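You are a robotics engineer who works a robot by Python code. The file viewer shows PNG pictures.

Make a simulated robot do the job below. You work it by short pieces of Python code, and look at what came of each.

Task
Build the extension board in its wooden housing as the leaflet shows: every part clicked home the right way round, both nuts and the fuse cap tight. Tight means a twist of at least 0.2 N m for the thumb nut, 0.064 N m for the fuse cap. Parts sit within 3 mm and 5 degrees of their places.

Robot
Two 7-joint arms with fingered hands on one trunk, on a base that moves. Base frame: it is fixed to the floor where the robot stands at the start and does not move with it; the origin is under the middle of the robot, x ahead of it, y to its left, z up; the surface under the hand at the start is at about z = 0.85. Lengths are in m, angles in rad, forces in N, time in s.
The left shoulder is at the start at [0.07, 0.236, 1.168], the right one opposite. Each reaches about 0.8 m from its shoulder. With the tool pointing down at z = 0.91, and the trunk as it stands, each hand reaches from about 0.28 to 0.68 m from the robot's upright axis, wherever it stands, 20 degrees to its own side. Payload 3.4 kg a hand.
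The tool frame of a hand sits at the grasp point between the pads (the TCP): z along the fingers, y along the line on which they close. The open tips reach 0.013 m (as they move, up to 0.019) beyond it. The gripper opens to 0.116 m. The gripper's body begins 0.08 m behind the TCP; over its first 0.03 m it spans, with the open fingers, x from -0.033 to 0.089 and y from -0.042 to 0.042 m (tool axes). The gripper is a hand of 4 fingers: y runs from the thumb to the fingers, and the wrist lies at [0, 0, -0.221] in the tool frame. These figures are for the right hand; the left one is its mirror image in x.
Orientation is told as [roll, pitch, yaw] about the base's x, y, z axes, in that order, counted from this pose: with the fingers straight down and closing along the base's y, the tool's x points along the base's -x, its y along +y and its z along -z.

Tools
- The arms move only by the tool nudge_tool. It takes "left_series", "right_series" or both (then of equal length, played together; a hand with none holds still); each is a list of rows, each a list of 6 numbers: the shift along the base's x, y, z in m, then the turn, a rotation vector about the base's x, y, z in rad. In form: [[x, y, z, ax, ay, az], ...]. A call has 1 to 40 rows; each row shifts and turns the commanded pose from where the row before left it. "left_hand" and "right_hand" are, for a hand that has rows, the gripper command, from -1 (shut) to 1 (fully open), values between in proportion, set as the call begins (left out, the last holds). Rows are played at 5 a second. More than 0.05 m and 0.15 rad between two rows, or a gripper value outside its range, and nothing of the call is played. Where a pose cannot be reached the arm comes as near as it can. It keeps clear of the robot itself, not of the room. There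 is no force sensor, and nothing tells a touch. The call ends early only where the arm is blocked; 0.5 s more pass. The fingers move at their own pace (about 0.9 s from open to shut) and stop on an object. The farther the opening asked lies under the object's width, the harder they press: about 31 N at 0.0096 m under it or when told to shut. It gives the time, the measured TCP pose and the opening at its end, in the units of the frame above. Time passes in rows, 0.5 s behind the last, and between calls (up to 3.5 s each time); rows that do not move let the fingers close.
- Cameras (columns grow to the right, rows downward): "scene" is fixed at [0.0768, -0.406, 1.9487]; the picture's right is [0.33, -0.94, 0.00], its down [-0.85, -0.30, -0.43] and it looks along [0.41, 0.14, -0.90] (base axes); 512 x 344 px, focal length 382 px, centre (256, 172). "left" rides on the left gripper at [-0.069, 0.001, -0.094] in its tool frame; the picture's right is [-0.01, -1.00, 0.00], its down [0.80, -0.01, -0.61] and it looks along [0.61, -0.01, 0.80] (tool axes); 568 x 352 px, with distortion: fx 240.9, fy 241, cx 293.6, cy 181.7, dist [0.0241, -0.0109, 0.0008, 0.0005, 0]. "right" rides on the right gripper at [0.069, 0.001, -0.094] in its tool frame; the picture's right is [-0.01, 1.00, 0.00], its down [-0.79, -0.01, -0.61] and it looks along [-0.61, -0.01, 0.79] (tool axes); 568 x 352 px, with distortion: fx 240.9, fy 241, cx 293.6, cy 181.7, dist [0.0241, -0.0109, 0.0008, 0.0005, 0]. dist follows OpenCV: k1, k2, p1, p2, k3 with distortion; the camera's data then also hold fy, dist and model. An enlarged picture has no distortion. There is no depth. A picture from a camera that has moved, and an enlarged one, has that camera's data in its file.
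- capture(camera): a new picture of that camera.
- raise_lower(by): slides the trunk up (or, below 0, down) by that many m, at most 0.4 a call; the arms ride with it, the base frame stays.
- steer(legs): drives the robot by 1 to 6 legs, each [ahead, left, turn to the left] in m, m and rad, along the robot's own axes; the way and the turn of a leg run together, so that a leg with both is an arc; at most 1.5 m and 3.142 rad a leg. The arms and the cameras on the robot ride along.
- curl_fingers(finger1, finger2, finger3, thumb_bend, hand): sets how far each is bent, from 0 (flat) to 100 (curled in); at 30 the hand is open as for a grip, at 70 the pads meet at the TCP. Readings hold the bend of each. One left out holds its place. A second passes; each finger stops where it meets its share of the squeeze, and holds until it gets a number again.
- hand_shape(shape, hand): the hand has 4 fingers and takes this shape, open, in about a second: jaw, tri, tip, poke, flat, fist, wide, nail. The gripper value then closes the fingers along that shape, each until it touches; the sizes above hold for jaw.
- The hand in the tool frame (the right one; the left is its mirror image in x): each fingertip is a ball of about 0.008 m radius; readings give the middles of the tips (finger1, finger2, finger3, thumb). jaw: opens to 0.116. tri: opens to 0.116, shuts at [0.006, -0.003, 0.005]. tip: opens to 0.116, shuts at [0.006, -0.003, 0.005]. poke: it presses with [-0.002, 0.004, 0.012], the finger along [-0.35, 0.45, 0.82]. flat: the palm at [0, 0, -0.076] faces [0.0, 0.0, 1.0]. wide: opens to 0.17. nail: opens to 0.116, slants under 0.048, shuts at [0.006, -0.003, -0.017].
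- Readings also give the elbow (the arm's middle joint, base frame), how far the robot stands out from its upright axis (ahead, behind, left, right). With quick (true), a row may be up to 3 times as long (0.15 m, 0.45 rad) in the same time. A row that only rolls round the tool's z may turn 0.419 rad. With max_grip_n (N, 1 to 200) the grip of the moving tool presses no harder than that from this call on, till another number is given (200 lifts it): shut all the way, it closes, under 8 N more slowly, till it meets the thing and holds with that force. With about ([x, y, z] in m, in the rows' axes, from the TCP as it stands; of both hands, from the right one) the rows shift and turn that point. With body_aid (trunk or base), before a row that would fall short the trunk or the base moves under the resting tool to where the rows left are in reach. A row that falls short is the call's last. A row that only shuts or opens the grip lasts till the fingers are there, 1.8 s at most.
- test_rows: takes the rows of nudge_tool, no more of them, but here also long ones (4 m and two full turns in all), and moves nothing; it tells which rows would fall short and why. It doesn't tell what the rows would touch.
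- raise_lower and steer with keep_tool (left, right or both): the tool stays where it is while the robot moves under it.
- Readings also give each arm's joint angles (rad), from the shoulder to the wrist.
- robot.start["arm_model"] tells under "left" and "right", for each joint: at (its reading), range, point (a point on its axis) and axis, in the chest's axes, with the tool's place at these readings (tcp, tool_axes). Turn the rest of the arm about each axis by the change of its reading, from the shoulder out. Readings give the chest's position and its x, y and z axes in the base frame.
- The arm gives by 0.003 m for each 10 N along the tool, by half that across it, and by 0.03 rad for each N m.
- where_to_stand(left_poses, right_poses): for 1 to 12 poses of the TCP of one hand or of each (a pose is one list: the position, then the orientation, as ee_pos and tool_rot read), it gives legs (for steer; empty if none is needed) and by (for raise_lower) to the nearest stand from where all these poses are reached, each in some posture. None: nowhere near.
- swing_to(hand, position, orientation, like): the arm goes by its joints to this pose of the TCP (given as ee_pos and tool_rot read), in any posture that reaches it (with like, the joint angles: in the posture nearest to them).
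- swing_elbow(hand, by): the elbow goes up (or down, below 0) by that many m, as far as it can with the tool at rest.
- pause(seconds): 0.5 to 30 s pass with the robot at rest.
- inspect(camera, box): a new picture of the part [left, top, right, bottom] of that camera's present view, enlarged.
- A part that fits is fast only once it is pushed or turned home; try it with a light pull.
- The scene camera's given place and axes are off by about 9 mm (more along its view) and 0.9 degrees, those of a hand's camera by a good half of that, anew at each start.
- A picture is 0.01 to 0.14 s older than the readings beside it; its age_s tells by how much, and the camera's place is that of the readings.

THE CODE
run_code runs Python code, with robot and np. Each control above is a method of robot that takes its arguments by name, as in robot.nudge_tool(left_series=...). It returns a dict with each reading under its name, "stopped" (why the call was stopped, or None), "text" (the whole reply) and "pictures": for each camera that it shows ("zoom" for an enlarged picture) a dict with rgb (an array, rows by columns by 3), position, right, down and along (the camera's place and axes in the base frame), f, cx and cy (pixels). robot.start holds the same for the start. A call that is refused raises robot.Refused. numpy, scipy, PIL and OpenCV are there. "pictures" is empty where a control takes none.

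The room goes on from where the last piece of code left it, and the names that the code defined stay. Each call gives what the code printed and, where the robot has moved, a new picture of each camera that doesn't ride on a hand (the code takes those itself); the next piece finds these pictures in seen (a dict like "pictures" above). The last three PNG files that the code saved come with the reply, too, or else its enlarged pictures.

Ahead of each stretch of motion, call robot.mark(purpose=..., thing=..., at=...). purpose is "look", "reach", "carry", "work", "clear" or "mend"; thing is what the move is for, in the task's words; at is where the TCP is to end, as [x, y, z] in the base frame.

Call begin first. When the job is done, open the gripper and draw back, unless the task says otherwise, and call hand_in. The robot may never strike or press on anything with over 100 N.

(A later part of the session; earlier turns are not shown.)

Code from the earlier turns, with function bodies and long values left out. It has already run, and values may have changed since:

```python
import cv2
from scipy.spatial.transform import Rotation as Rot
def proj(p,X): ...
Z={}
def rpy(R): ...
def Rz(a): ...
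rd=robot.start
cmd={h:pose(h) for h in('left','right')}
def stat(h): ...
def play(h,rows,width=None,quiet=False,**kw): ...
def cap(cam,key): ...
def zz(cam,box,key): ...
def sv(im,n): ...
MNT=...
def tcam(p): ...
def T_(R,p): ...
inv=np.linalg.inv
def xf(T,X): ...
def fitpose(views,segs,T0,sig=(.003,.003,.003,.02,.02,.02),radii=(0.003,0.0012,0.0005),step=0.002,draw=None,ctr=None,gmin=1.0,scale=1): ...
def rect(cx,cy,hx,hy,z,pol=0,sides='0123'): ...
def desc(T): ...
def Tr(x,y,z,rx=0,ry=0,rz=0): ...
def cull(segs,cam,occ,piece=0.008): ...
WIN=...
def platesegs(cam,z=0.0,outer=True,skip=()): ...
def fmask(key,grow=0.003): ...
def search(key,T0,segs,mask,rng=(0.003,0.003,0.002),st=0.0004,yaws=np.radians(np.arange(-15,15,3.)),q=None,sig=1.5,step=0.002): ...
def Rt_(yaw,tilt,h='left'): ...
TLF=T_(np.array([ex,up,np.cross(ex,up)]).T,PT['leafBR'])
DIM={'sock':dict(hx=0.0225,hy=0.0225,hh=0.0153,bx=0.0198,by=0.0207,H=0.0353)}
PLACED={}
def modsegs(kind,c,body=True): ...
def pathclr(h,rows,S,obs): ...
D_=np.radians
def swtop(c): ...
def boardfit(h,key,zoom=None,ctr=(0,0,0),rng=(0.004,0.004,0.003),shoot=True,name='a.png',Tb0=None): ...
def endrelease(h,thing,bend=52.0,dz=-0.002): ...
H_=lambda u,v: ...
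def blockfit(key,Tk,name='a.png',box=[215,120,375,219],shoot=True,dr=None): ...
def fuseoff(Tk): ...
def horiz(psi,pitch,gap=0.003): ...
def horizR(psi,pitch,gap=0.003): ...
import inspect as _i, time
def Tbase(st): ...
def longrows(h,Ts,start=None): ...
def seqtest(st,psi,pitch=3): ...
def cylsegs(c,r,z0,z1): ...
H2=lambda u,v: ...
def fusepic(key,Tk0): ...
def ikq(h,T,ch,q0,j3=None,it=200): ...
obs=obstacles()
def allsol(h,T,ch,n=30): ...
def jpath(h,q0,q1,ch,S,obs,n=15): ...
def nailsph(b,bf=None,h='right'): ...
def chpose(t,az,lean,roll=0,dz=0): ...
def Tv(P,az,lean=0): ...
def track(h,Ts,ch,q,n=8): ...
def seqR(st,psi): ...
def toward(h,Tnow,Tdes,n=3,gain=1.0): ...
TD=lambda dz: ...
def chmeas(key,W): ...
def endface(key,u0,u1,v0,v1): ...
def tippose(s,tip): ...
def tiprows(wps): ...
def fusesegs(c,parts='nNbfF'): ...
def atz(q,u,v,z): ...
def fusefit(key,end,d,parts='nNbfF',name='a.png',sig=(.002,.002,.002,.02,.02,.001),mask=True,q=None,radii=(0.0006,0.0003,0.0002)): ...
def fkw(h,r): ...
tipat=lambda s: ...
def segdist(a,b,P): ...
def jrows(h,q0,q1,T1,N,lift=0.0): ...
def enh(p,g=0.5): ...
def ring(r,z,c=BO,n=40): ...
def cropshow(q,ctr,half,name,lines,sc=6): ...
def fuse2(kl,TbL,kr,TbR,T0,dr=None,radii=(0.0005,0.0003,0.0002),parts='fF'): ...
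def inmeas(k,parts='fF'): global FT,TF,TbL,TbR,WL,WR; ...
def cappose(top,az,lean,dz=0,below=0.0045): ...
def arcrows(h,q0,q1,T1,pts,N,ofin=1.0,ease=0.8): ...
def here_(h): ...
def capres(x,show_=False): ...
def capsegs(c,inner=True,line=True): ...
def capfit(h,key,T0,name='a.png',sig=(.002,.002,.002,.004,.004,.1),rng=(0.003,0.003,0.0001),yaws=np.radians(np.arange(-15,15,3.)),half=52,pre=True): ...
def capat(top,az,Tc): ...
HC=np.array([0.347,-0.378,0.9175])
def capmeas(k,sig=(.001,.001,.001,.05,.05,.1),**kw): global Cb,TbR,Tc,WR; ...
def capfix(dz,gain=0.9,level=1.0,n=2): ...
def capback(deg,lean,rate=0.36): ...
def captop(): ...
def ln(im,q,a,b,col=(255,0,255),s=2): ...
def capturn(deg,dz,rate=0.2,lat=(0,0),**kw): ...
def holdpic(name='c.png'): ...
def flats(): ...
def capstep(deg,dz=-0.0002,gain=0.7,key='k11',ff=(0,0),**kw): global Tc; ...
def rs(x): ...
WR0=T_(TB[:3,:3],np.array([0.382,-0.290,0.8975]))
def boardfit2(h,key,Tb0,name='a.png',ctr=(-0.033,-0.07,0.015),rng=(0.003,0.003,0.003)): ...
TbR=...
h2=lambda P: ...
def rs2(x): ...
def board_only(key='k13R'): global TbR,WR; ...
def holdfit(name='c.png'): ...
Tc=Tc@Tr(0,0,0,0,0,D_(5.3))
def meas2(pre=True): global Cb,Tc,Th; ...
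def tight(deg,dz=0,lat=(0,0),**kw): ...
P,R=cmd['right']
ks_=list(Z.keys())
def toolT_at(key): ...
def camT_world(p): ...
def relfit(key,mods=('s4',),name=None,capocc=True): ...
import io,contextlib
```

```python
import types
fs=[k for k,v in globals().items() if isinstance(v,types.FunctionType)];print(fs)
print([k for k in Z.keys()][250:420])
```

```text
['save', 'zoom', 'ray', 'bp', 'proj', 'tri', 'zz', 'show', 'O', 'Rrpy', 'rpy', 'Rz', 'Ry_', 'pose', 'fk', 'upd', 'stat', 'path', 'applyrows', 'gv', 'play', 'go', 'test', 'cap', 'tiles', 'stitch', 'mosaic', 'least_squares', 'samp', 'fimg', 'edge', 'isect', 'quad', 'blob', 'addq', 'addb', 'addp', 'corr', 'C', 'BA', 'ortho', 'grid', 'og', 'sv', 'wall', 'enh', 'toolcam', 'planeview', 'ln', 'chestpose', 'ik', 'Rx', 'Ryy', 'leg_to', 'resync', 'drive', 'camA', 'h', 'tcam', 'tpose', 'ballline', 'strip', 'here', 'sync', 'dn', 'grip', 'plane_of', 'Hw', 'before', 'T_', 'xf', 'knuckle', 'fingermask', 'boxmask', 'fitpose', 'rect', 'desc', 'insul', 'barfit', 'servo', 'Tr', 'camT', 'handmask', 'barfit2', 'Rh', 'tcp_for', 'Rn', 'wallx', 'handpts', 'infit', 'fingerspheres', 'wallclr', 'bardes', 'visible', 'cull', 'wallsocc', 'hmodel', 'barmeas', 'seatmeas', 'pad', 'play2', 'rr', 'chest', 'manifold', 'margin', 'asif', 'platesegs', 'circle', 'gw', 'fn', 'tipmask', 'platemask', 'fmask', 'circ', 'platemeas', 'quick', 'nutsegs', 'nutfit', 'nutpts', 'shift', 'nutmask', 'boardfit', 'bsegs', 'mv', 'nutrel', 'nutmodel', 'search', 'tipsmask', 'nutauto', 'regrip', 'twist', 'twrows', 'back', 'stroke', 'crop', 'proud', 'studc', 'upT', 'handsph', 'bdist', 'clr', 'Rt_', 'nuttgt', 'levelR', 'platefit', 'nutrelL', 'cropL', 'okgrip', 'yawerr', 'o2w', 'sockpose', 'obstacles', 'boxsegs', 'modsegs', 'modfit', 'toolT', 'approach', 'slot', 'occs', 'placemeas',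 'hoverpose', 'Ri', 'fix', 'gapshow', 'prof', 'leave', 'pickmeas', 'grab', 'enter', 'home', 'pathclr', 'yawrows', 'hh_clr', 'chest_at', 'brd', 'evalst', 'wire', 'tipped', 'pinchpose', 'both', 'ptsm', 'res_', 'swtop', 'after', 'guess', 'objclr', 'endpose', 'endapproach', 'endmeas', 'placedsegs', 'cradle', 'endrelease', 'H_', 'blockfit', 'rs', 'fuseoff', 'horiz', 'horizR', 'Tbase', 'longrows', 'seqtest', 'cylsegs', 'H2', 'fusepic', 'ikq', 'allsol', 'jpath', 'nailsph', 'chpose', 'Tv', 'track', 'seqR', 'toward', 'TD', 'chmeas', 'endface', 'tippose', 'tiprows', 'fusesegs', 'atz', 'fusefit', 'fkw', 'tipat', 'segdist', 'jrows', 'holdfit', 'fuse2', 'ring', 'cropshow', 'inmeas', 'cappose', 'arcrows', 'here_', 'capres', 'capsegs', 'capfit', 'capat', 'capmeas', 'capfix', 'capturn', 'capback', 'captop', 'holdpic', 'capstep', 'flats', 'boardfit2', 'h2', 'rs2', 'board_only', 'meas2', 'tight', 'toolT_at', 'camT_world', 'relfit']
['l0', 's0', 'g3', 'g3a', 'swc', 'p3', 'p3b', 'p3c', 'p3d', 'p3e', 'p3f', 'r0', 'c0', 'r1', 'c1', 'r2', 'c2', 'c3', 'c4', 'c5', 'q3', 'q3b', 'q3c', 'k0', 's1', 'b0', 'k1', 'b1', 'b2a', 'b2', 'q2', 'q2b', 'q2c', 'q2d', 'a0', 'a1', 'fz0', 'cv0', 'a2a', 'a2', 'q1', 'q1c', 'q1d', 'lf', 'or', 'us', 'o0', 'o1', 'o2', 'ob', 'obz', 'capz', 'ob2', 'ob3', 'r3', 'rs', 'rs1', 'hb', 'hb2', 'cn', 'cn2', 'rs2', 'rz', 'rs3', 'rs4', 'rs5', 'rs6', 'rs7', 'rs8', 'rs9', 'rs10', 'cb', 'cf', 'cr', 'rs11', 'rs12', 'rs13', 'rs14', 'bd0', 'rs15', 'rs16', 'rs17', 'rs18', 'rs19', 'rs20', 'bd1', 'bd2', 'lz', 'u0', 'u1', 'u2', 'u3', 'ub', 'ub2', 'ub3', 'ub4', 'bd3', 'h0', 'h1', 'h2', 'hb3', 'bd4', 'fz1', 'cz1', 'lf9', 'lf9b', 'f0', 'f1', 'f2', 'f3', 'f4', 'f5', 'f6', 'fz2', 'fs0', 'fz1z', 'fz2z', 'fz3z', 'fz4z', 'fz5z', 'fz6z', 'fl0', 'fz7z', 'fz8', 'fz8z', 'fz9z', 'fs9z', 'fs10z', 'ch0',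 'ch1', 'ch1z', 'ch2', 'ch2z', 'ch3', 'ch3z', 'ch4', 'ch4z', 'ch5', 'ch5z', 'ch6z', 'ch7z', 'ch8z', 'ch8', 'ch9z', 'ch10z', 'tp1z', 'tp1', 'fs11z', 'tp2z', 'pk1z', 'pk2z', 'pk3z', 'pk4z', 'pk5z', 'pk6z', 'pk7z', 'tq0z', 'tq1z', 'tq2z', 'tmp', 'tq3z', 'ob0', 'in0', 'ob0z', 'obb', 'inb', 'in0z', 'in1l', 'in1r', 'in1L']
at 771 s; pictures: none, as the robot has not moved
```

```python
print({k:(np.round(v[0][:3,3],4),v[1:]) for k,v in obs.items() if 'nut' in k or k in('fuse','s4')})
P,R=cmd['right'];Hc=P+R@xf(TbR,np.array([-0.0329,-0.089,0.015]));print('holder top in command frame',Hc)
R1=Rt_(np.pi-0.021,0,'right');print(np.round(R1,3))
P1=Hc+np.array([0,0,0.0170+0.005-0.0063])
rows=[[0,0,0.004,0,0,0],[0,0,0.004,0,0,0]];p=P+[0,0,0.008];Rp=R
ang=(np.arctan2(R1[1,0],R1[0,0])-np.arctan2(R[1,0],R[0,0]))%(2*np.pi);tilt=Rot.from_matrix(Rz(-ang)@R1@R.T).as_rotvec();print(ang,tilt,P1-p)
wt=np.array([.3,.7,1,1,1,1,.7,.3]);p0=p.copy()
for s in np.cumsum(wt)/wt.sum():
    R2=Rz(ang*s)@Rot.from_rotvec(tilt*s).as_matrix()@R;p2=p0+s*(P1-p0)
    rows.append([float(x) for x in np.r_[p2-p,Rot.from_matrix(R2@Rp.T).as_rotvec()]]);p,Rp=p2,R2
c=pathclr('right',rows,nailsph(0.02),{k:v for k,v in obs.items() if k!='fuse'});print(sorted(c.items(),key=lambda x:x[1])[:4])
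print(robot.test_rows(right_series=rows)['text'][:300])
```

```text
{'s4': (array([ 0.3479, -0.3762,  0.9116]), ((-0.0225, -0.011, -0.0152), (0.0225, 0.011, 0))), 'nutL': (array([ 0.399 , -0.1732,  0.8966]), ((-0.0115, -0.0115, 0), (0.0115, 0.0115, 0.008))), 'nutR': (array([ 0.3802, -0.4029,  0.8966]), ((-0.0115, -0.0115, 0), (0.0115, 0.0115, 0.008))), 'fuse': (array([ 0.3475, -0.378 ,  0.917 ]), ((-0.003, -0.003, 0), (0.003, 0.003, 0.007)))}
holder top in command frame [ 0.3463 -0.3777  0.9128]
[[ 1.    -0.021  0.   ]
 [-0.021 -1.     0.   ]
 [ 0.     0.    -1.   ]]
1.7818748952541688 [-0.034  0.008  0.   ] [0.0041 0.0167 0.0005]
[('s4_top', 15.2), ('s4', 15.6), ('s3_top', 20.6), ('s3', 23.0)]
every row is in reach
right fingertips at the last pose, as now bent (base frame): [[0.367, -0.401, 0.946], [0.329, -0.4, 0.946], [0.33, -0.356, 0.946], [0.368, -0.357, 0.946]]
at 771 s; pictures: scene
```

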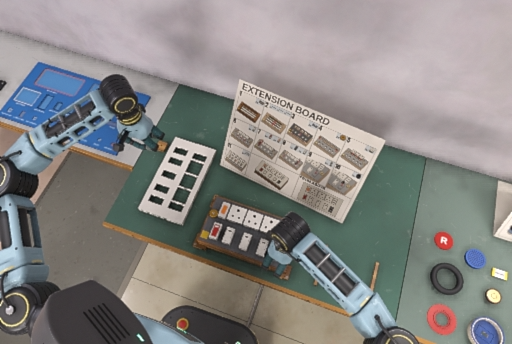

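```python
robot.mark(purpose='mend',thing='fuse holder',at=[float(x) for x in P1])
play('right',rows,quick=True);print(rd['right_fingertips'])
board_only('k14R');Th=holdfit()
Tc=Th@Tr(0,0,0.016,0,0,D_(16.5));Tc=capfit('right','k14',Tc,rng=(0.001,0.001,0.0001),sig=(.002,.002,.002,.02,.02,.1),name='b.png')
print('holder in tool',desc(Th),'cap in holder',np.round(xf(inv(Th),Tc[:3,3])*1000,2),'board axes in tool',np.round(TbR[:3,:3],4))
```

```text
right pos [ 0.3484 -0.3782  0.9275] rot [0.007 0.007 3.126] err mm [ 2.1 -0.5 -1. ] erot [-0.007 -0.007  0.005] w 0.0305 q [1.342, 1.012, -1.34, 2.175, -1.646, 1.656, -0.403]
[[0.0192, 0.0227, -0.018], [-0.0194, 0.0225, -0.0178], [-0.0192, -0.0233, -0.0177], [0.0195, -0.0232, -0.0182]]
  search 1.97 [ 0.2 -1.  -0.2] 0
  fit n=246 med=0.062mm inl=0.95 dx=[-0.   0.2  0.   4.  -0.4 -3.9]
  board [ 381.89 -290.64  897.61] rv [  4.   -0.4 -16.7]
  search 1.87 [-0.4  0.   0.1] -1
  fit n=89 med=0.005mm inl=1.00 dx=[ 0.4  0.1  0.9  1.5 -5.9 -1.3]
  holder vs place [-0.04  0.1   1.05] rv [  1.5  -6.  -11.3]  cap top in holder [-16.51  -0.78  23.57]
  search 1.78 [ 0.  -0.2 -0.1] 0
  fit n=183 med=0.030mm inl=1.00 dx=[  0.3   0.1   0.5  -5.6 -15.4 -14.5]
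  cap top in tool [-0.8  -0.85 -1.94] axis [-0.016  0.01  -1.   ] world [ 347.7 -379.1  929.7]
holder in tool [-1.11 -1.03 14.44] rv [-3130.5   -22.8    -0.5] cap in holder [ 0.31  0.   16.38] board axes in tool [[ 1.      0.0033  0.0062]
 [ 0.0032 -0.9999  0.0096]
 [ 0.0062 -0.0096 -0.9999]]
at 774 s; pictures: scene, a.png, c.png, b.png
```

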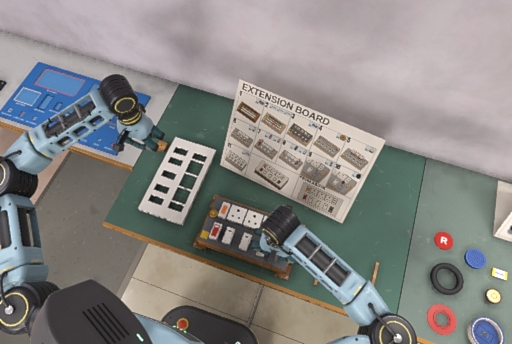

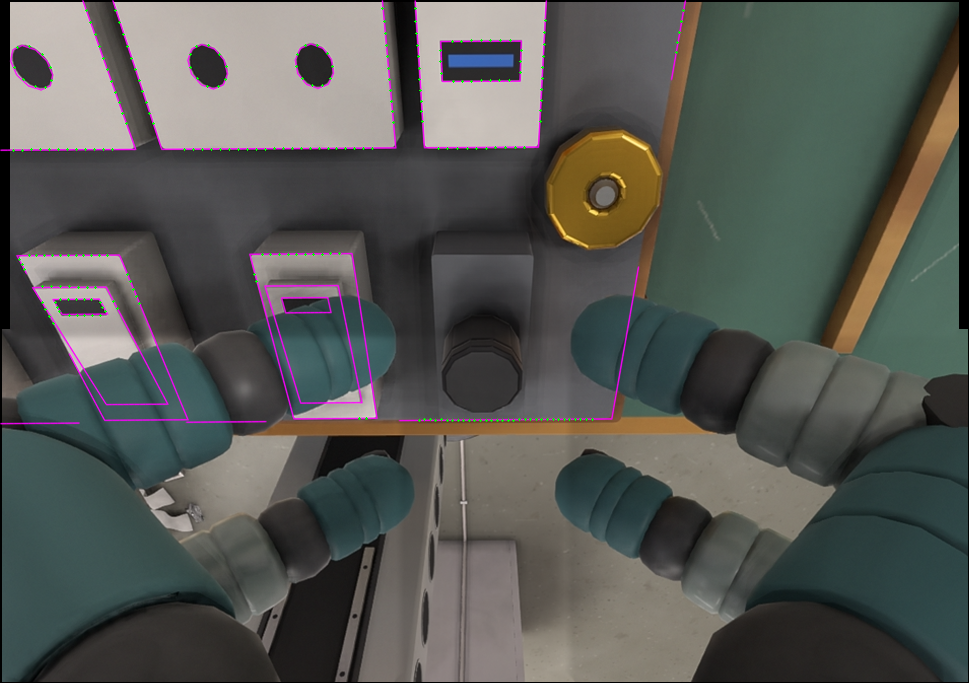

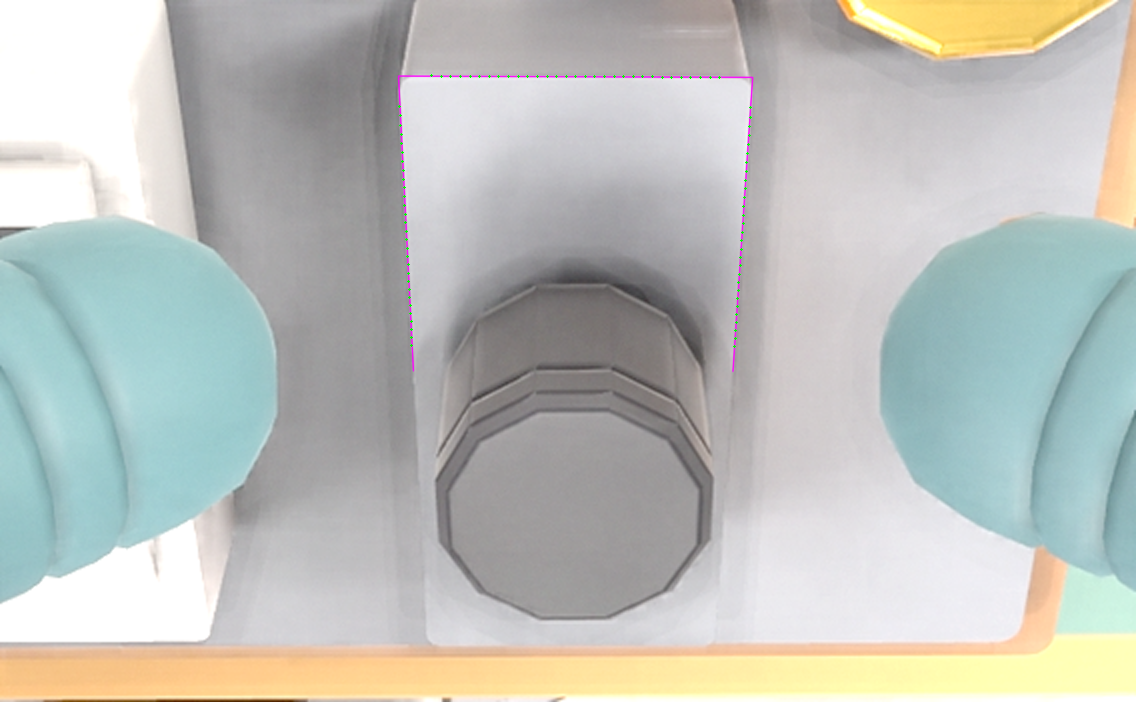

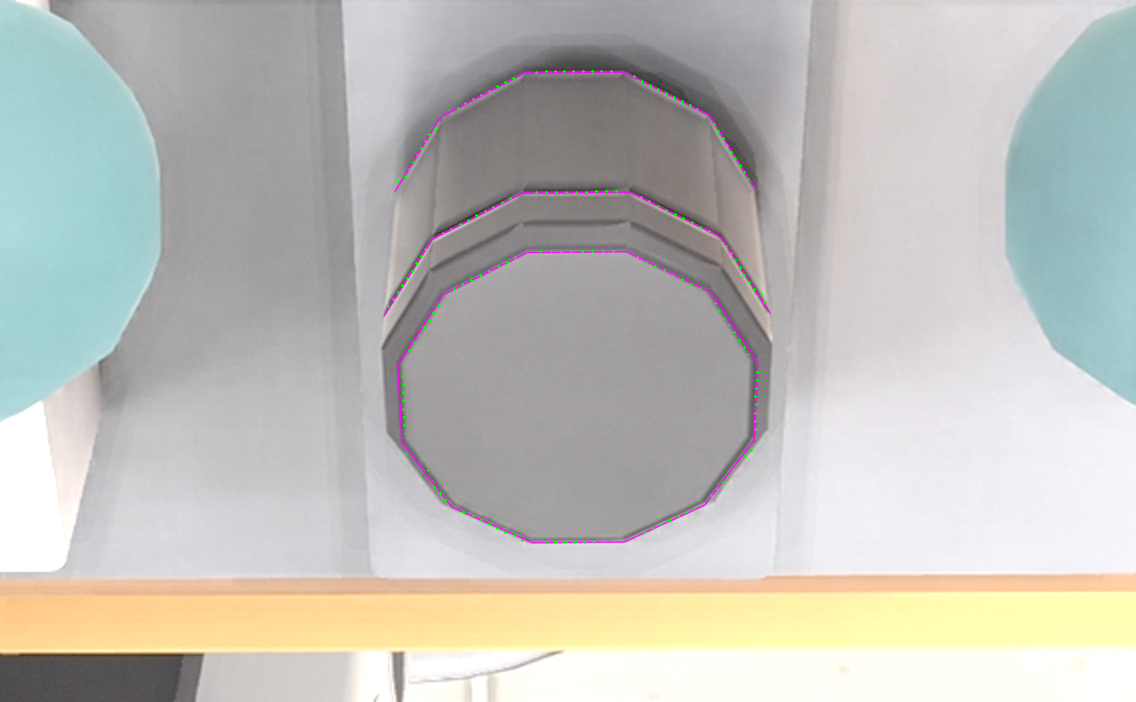

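```python
P,R=cmd['right'];robot.mark(purpose='mend',thing='fuse holder',at=[float(x) for x in P+[-0.001,0.0006,-0.0215]])
play('right',[[-0.0005,0.0003,0,0,0,0],[-0.0005,0.0003,-0.002,0,0,0],[0,0,-0.003,0,0,0],[0,0,-0.005,0,0,0],[0,0,-0.005,0,0,0],[0,0,-0.003,0,0,0]],width=0.0,max_grip_n=28);print(rd['right_fingertips'])
board_only('k14R');print('home top in tool',np.round(xf(TbR,np.array([-0.0329,-0.089,0.015]))*1000,2),np.round(TbR[:3,2],4))
p=cap('right','tmp');zz('right',[295-60,170-45,295+60,170+45],'z1');sv(cv2.resize(enh(Z['z1'],0.6)['rgb'],None,fx=2,fy=2,interpolation=cv2.INTER_CUBIC),'b.png')
```

```text
right pos [ 0.347  -0.3793  0.9086] rot [0.005 0.007 3.125] err mm [ 1.7 -2.2 -1.9] erot [-0.005 -0.007  0.004] w 0.0002 q [1.307, 1.016, -1.367, 2.176, -1.691, 1.621, -0.403]
[[0.0186, 0.0067, -0.0199], [-0.019, 0.0048, -0.018], [-0.0185, -0.0045, -0.0176], [0.0191, -0.0037, -0.0189]]
  search 1.94 [-0.6 -1.  -0.2] 0
  fit n=168 med=0.045mm inl=0.96 dx=[ 0.2 -0.2  0.3  2.9  6.4  3.2]
  board [ 381.22 -291.04  897.62] rv [  3.    6.4 -17.6]
home top in tool [ 0.3 -0.8 -3. ] [ 0.012   0.0082 -0.9999]
at 777 s; pictures: scene, a.png, b.png
```

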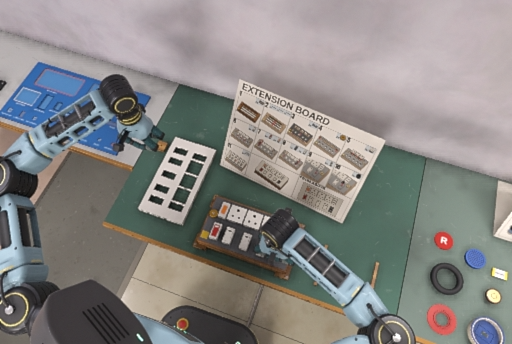

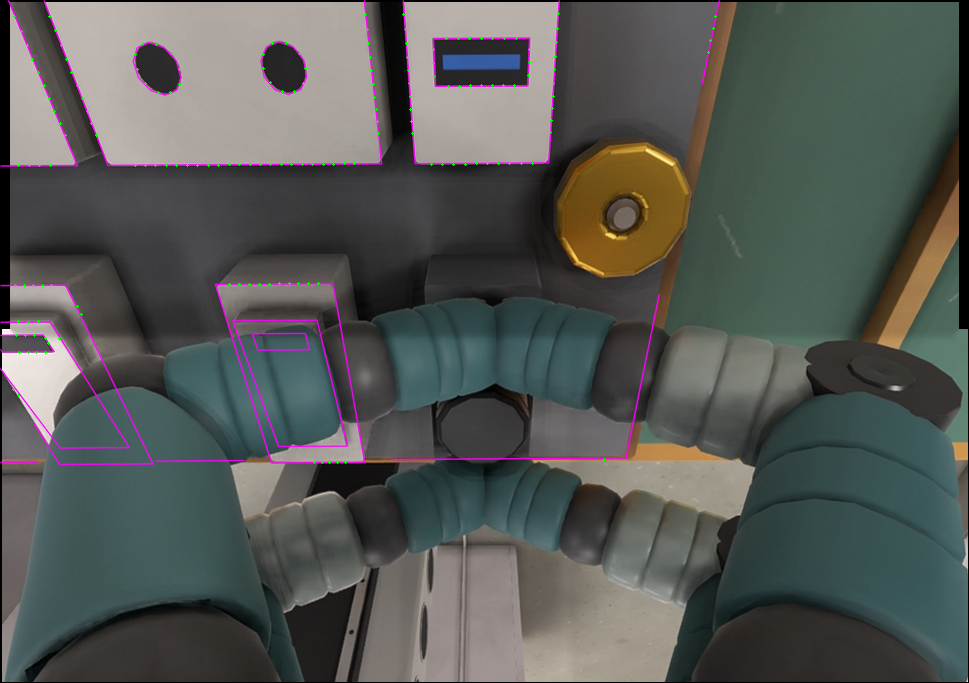

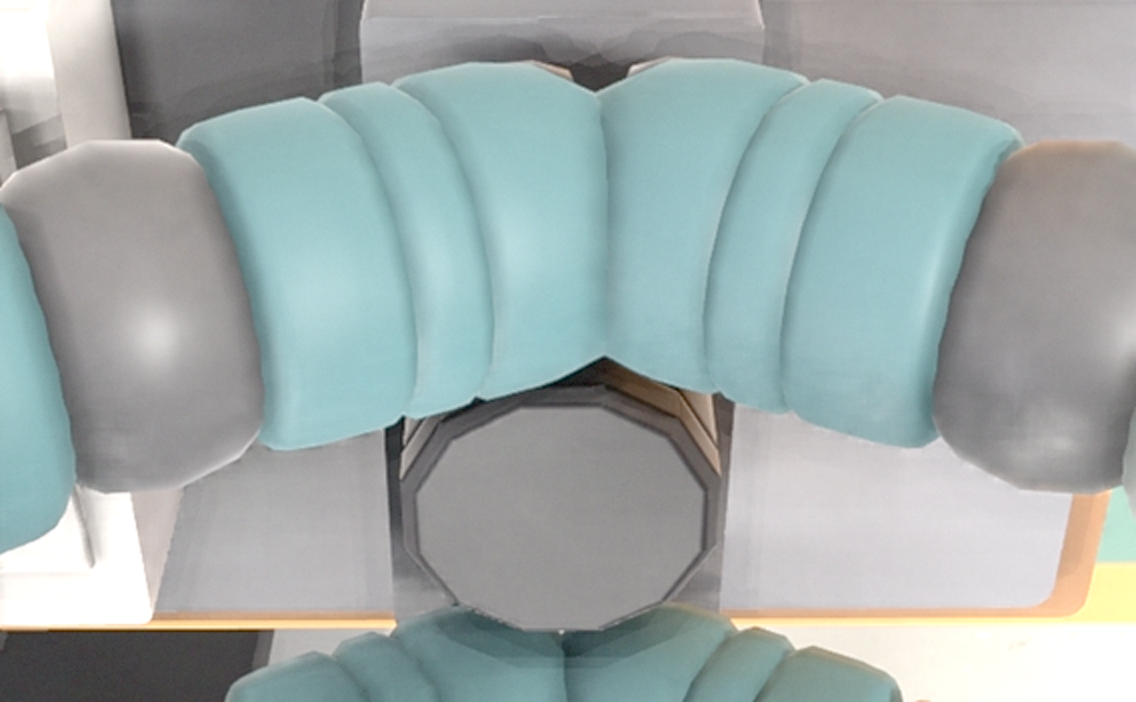

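```python
P,R=cmd['right'];robot.mark(purpose='work',thing='fuse holder',at=[float(x) for x in P+[0,0,-0.005]])
def endheight(name='c.png'):
    board_only('k14R');Th0=TbR@PLACED['s4'][1];p=cap('right','tmp');uv=proj(tcam(p),xf(Th0,[0.0225,0,-0.003]))[0]
    zz('right',[uv[0]-40,uv[1]-25,uv[0]+40,uv[1]+25],'hz');im=cv2.resize(enh(Z['hz'],0.6)['rgb'],None,fx=2,fy=2,interpolation=cv2.INTER_CUBIC);q=tcam(Z['hz'])
    for z,col in((0,(255,0,255)),(0.0012,(255,255,0)),(-0.015,(0,255,255))):
        for s in rect(0,0,0.0225,0.011,z):
            a,b=np.array(s[0]),np.array(s[1]);ln(im,q,xf(Th0,a),xf(Th0,a+(b-a)*0.2),col);ln(im,q,xf(Th0,b),xf(Th0,b+(a-b)*0.2),col)
    sv(im,name);print('home top in tool',np.round(Th0[:3,3]*1000,2),np.round(TbR[:3,2],4))
endheight('b.png')
play('right',[[0,0.0003,-0.002,0,0,0]]*2+[[0,0,-0.0025,0,0,0]]*4+[[0]*6]);print(rd['right_fingertips'])
endheight()
```

```text
search 1.94 [-0.6 -1.  -0.2] 0
  fit n=168 med=0.045mm inl=0.96 dx=[ 0.2 -0.2  0.3  2.9  6.4  3.2]
  board [ 381.22 -291.04  897.62] rv [  3.    6.4 -17.6]
home top in tool [ 0.3 -0.8 -3. ] [ 0.0119  0.0082 -0.9999]
right pos [ 0.3472 -0.3778  0.9021] rot [0.003 0.006 3.127] err mm [ 1.9 -1.3  5.6] erot [-0.003 -0.006  0.006] w 0.0002 q [1.293, 1.011, -1.375, 2.168, -1.707, 1.606, -0.407]
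[[0.0186, 0.0067, -0.0199], [-0.0191, 0.0041, -0.0184], [-0.0191, -0.004, -0.0191], [0.0191, -0.0037, -0.0189]]
  search 1.9 [-0.2 -0.2  0.6] 0
  fit n=147 med=0.053mm inl=0.97 dx=[-0.1 -0.2 -0.4  5.   2.7  4.6]
  board [ 381.31 -290.14  898.  ] rv [  5.    2.6 -16.2]
home top in tool [ 0.18 -0.15 -9.82] [ 0.0077  0.0066 -0.9999]
at 778 s; pictures: scene, b.png, a.png, c.png
```

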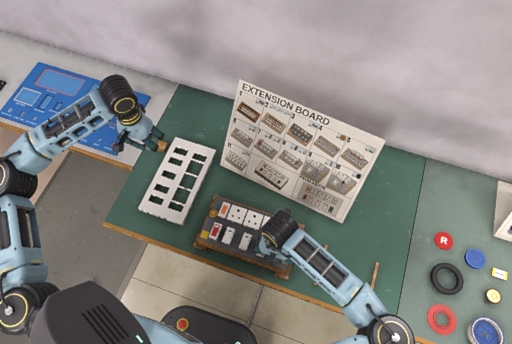

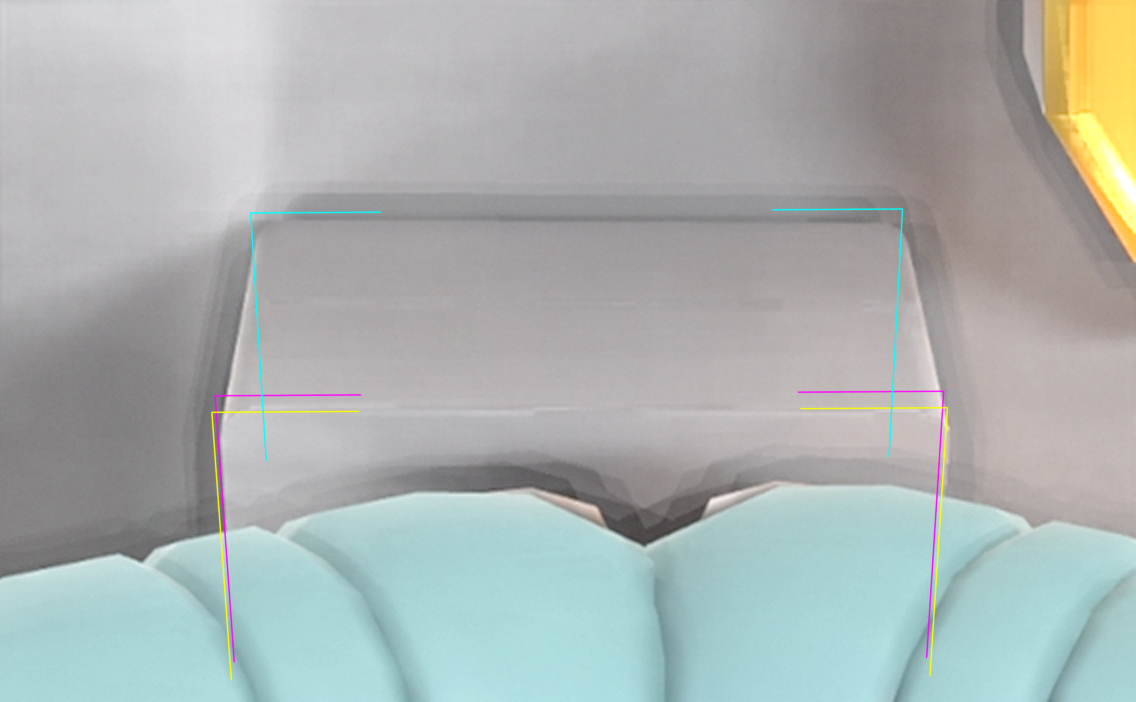

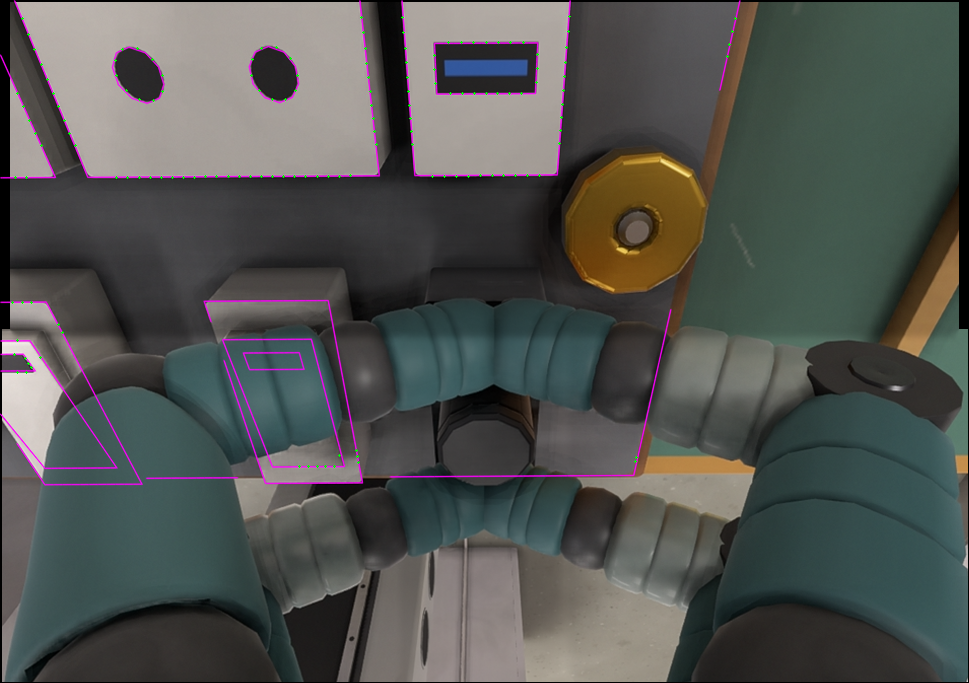

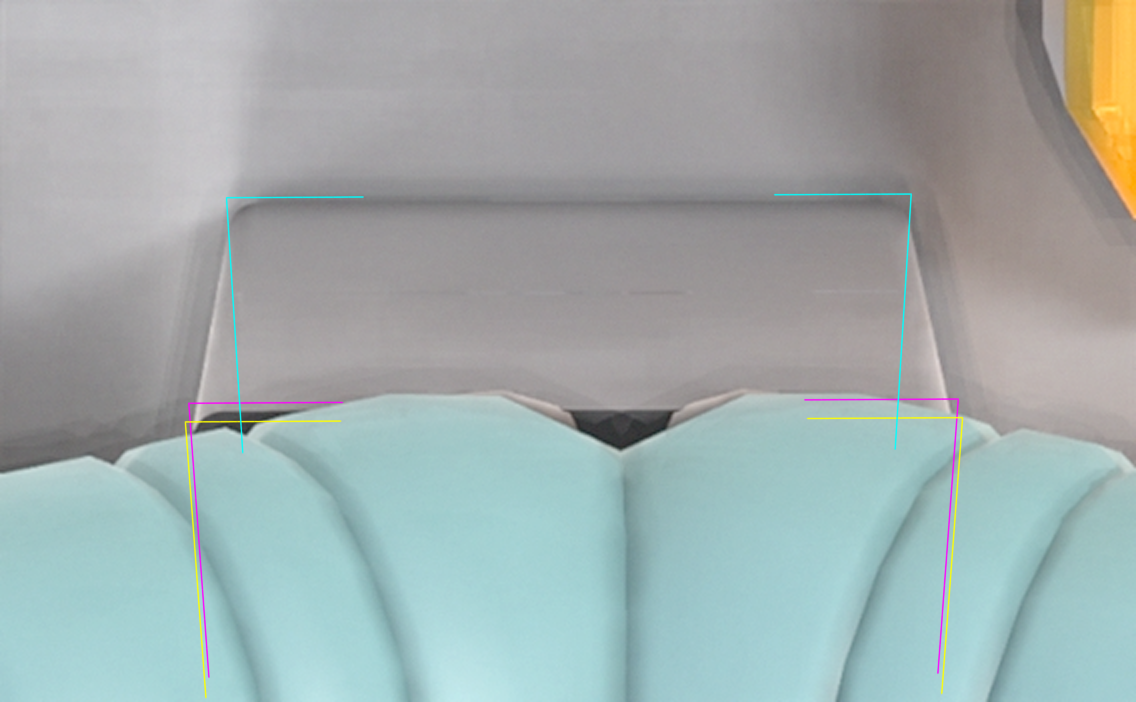

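```python
play('right',[[0,0,-0.002,0,0,0]]*2+[[0]*6]);print(rd['right_fingertips'])
endheight()
```

```text
right pos [ 0.3471 -0.3772  0.9013] rot [0.003 0.008 3.129] err mm [ 1.8 -0.7  8.8] erot [-0.003 -0.008  0.008] w 0.0002 q [1.292, 1.011, -1.377, 2.166, -1.71, 1.602, -0.41]
[[0.0195, 0.0059, -0.0197], [-0.0184, 0.0047, -0.0202], [-0.0184, -0.0043, -0.0199], [0.0191, -0.0037, -0.0189]]
  search 1.88 [-1.  -0.2 -0.2] 0
  fit n=147 med=0.053mm inl=0.94 dx=[ 0.1 -0.2  0.5  3.4  4.8  3.3]
  board [ 380.79 -290.23  897.85] rv [  3.5   4.7 -17.5]
home top in tool [  0.18   0.04 -10.62] [ 0.0125  0.0056 -0.9999]
at 779 s; pictures: scene, a.png, c.png
```

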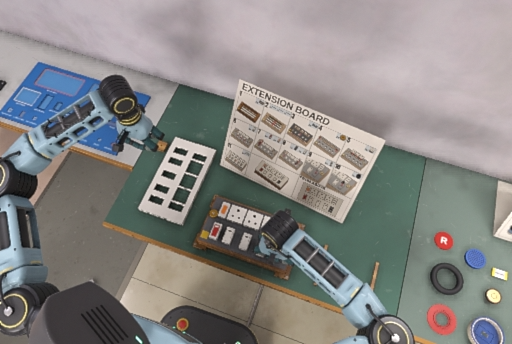

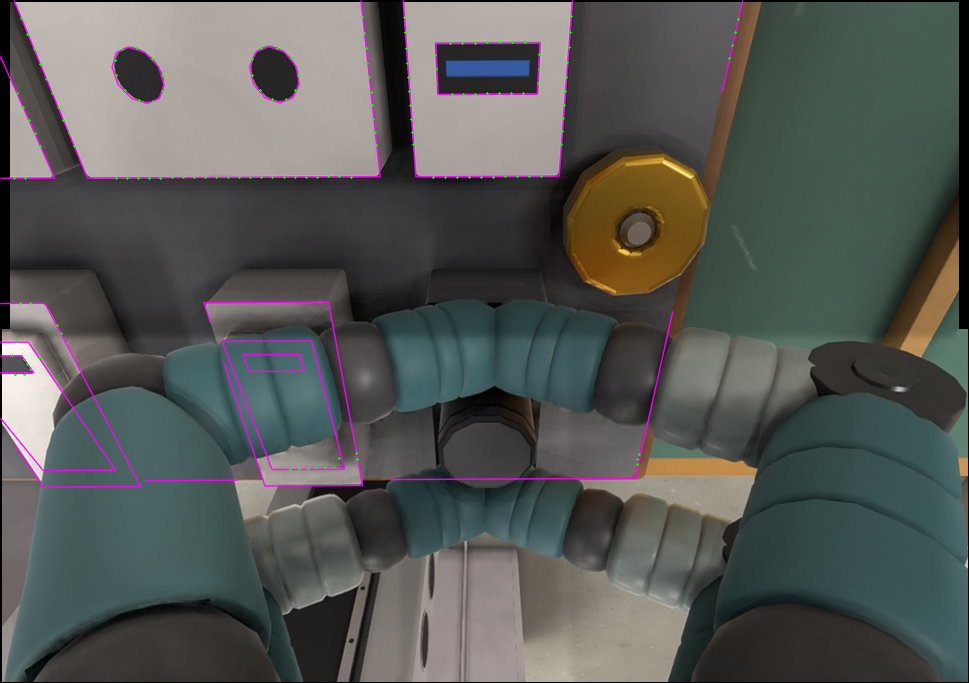

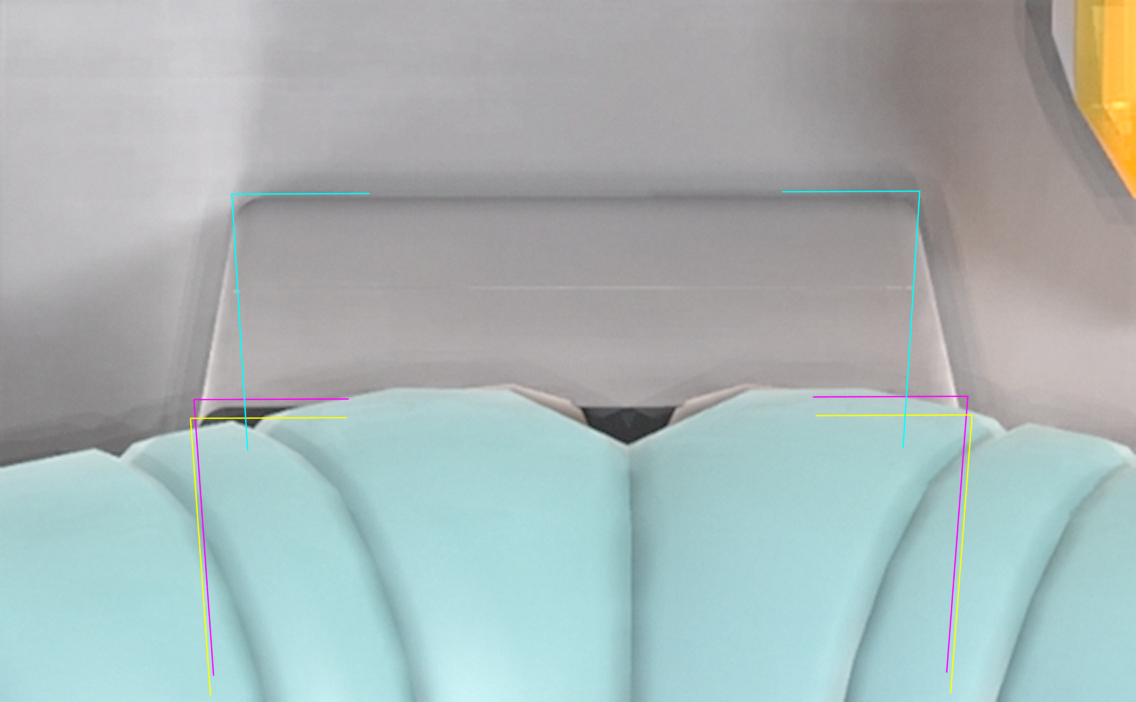

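```python
P,R=cmd['right'];robot.mark(purpose='clear',thing='fuse holder',at=[float(x) for x in P+[0,0,0.034]])
play('right',[[0,0,0.004,0,0,0],[0,0,0.005,0,0,0],[0,0,0.006,0,0,0]],quiet=True)
play('right',[[0,0,0.006,0,0,0],[0,0,0.008,0,0,0],[0,0,0.005,0,0,0]],width=0.03)
board_only('k14R');Th=holdfit('b.png')
Tc=Th@Tr(0,0,0.016,0,0,D_(16.5));Tc=capfit('right','k14',Tc,rng=(0.001,0.001,0.0001),sig=(.002,.002,.002,.02,.02,.1),name='x.png');Cb=inv(TbR)@Tc;captop()
endheight()
```

```text
right pos [ 0.3476 -0.378   0.9261] rot [0.004 0.006 3.127] err mm [ 2.3 -1.5 -0.4] erot [-0.004 -0.006  0.006] w 0.0294 q [1.328, 1.011, -1.335, 2.176, -1.655, 1.655, -0.4]
  search 1.96 [-1.  -0.6  0.2] 0
  fit n=242 med=0.064mm inl=0.96 dx=[ 0.2 -0.2  0.1  5.6  2.1  3.9]
  board [ 380.87 -290.53  898.11] rv [  5.6   2.1 -16.9]
  search 1.79 [-0.2  0.  -0.1] 0
  fit n=120 med=0.007mm inl=1.00 dx=[ 0.   0.1  0.  -3.3 -4.6 -0.9]
  holder vs place [-0.19  0.09 -0.08] rv [-3.3 -4.6 -0.9]  cap top in holder [-0.07  0.94 14.97]
  search 1.79 [ 0.  -0.2 -0.1] 0
  fit n=184 med=0.027mm inl=1.00 dx=[  0.3   0.1   0.5  -2.  -18.7 -17.9]
  cap top in tool [-0.44  0.14 -3.31] axis [-0.015  0.009 -1.   ] world [ 346.6 -379.   929. ]
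  top over collar 11.23  (side miss 0.09)  flats in tool 14.8  in board 15.4
  search 1.96 [-1.  -0.6  0.2] 0
  fit n=242 med=0.064mm inl=0.96 dx=[ 0.2 -0.2  0.1  5.6  2.2  3.9]
  board [ 380.87 -290.53  898.11] rv [  5.6   2.1 -16.9]
home top in tool [-0.59  0.09 12.96] [ 0.0079  0.0088 -0.9999]
at 781 s; pictures: scene, x.png, a.png, c.png
```

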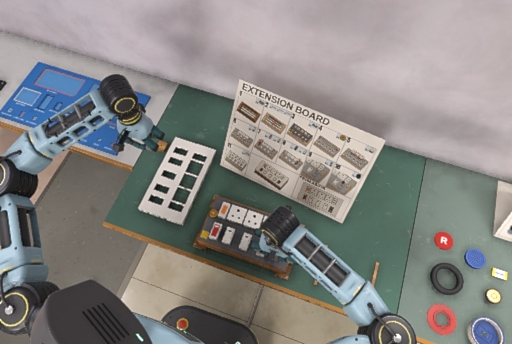

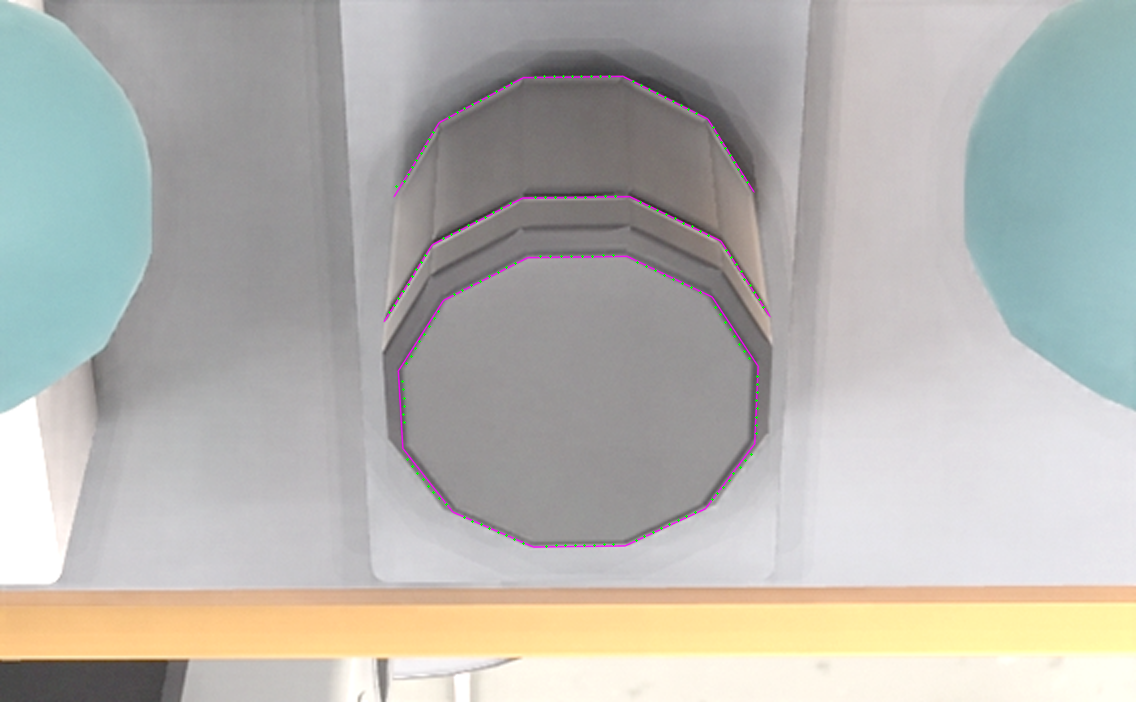

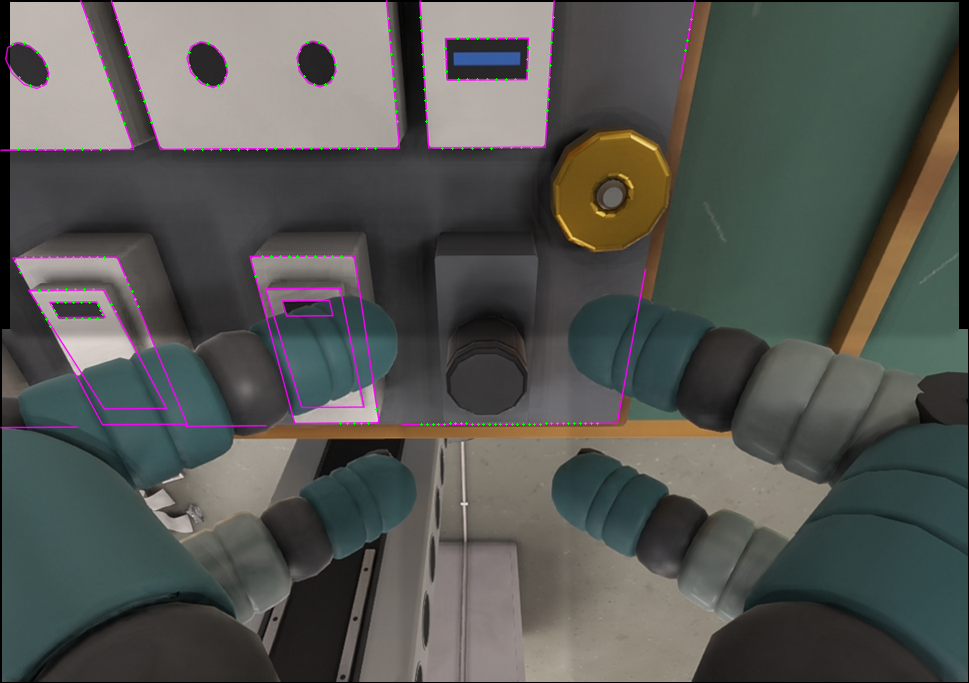

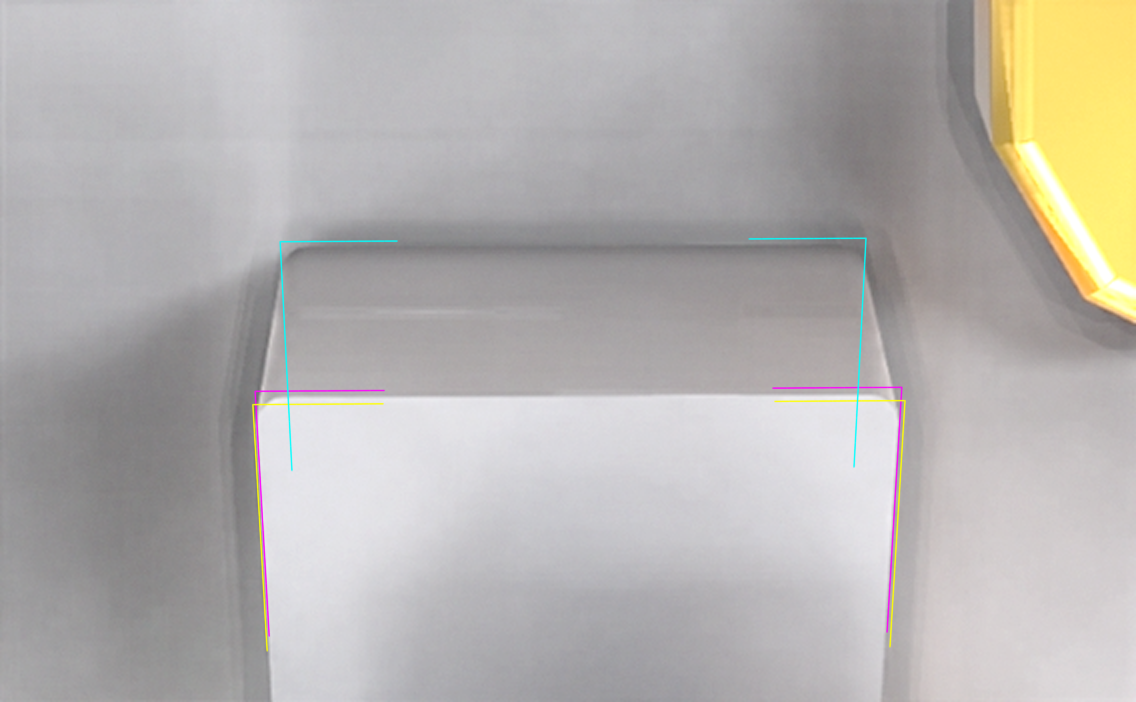

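```python
p=cap('left','cvA');sv(cv2.resize(p['rgb'],None,fx=2,fy=2,interpolation=cv2.INTER_CUBIC),'a.png')
s=cap('scene','sc')
zz('scene',[222,140,306,196],'z2');sv(cv2.resize(Z['z2']['rgb'],None,fx=2,fy=2,interpolation=cv2.INTER_CUBIC),'b.png')
zz('scene',[118,130,238,230],'cvS');sv(cv2.resize(Z['cvS']['rgb'],None,fx=2,fy=2,interpolation=cv2.INTER_CUBIC),'c.png')
print(obs['cover'],WIN,desc(TLF));stat('left');print(rd['left_fingertips'],rd['left_shape'])
```

```text
(array([[1., 0., 0., 0.],
       [0., 1., 0., 0.],
       [0., 0., 1., 0.],
       [0., 0., 0., 1.]]), (0.3485, -0.0895, 0.84), (0.62, 0.05, 0.862)) {'s': [(-0.0329, 0.089, 0.0201, 0.0097), (-0.0329, 0.05, 0.0201, 0.0097), (-0.0329, 0, 0.0201, 0.0097), (-0.0329, -0.05, 0.0201, 0.0097), (-0.0329, -0.089, 0.0201, 0.0097)], 'b': [(0.033, 0.089, 0.0201, 0.0097), (0.033, 0.05, 0.0201, 0.0212), (0.033, 0, 0.0201, 0.0212), (0.033, -0.05, 0.0201, 0.0212), (0.033, -0.089, 0.0201, 0.0097)]} [ 507.33 -538.52  854.38] rv [1683.7 1435.2  827.1]
left pos [0.4875 0.0492 1.0363] rot [0.    0.006 3.137] err mm [ 3.5 -0.8 -3.7] erot [-0.    -0.006 -0.005] w 0.0003 q [1.785, 0.752, -1.541, 1.438, 1.689, -1.778, -0.885]
[[-0.0186, 0.0049, -0.0179], [0.0195, 0.004, -0.0188], [0.0189, -0.0039, -0.0192], [-0.0193, -0.005, -0.0197]] nail
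at 781 s; pictures: a.png, b.png, c.png
```

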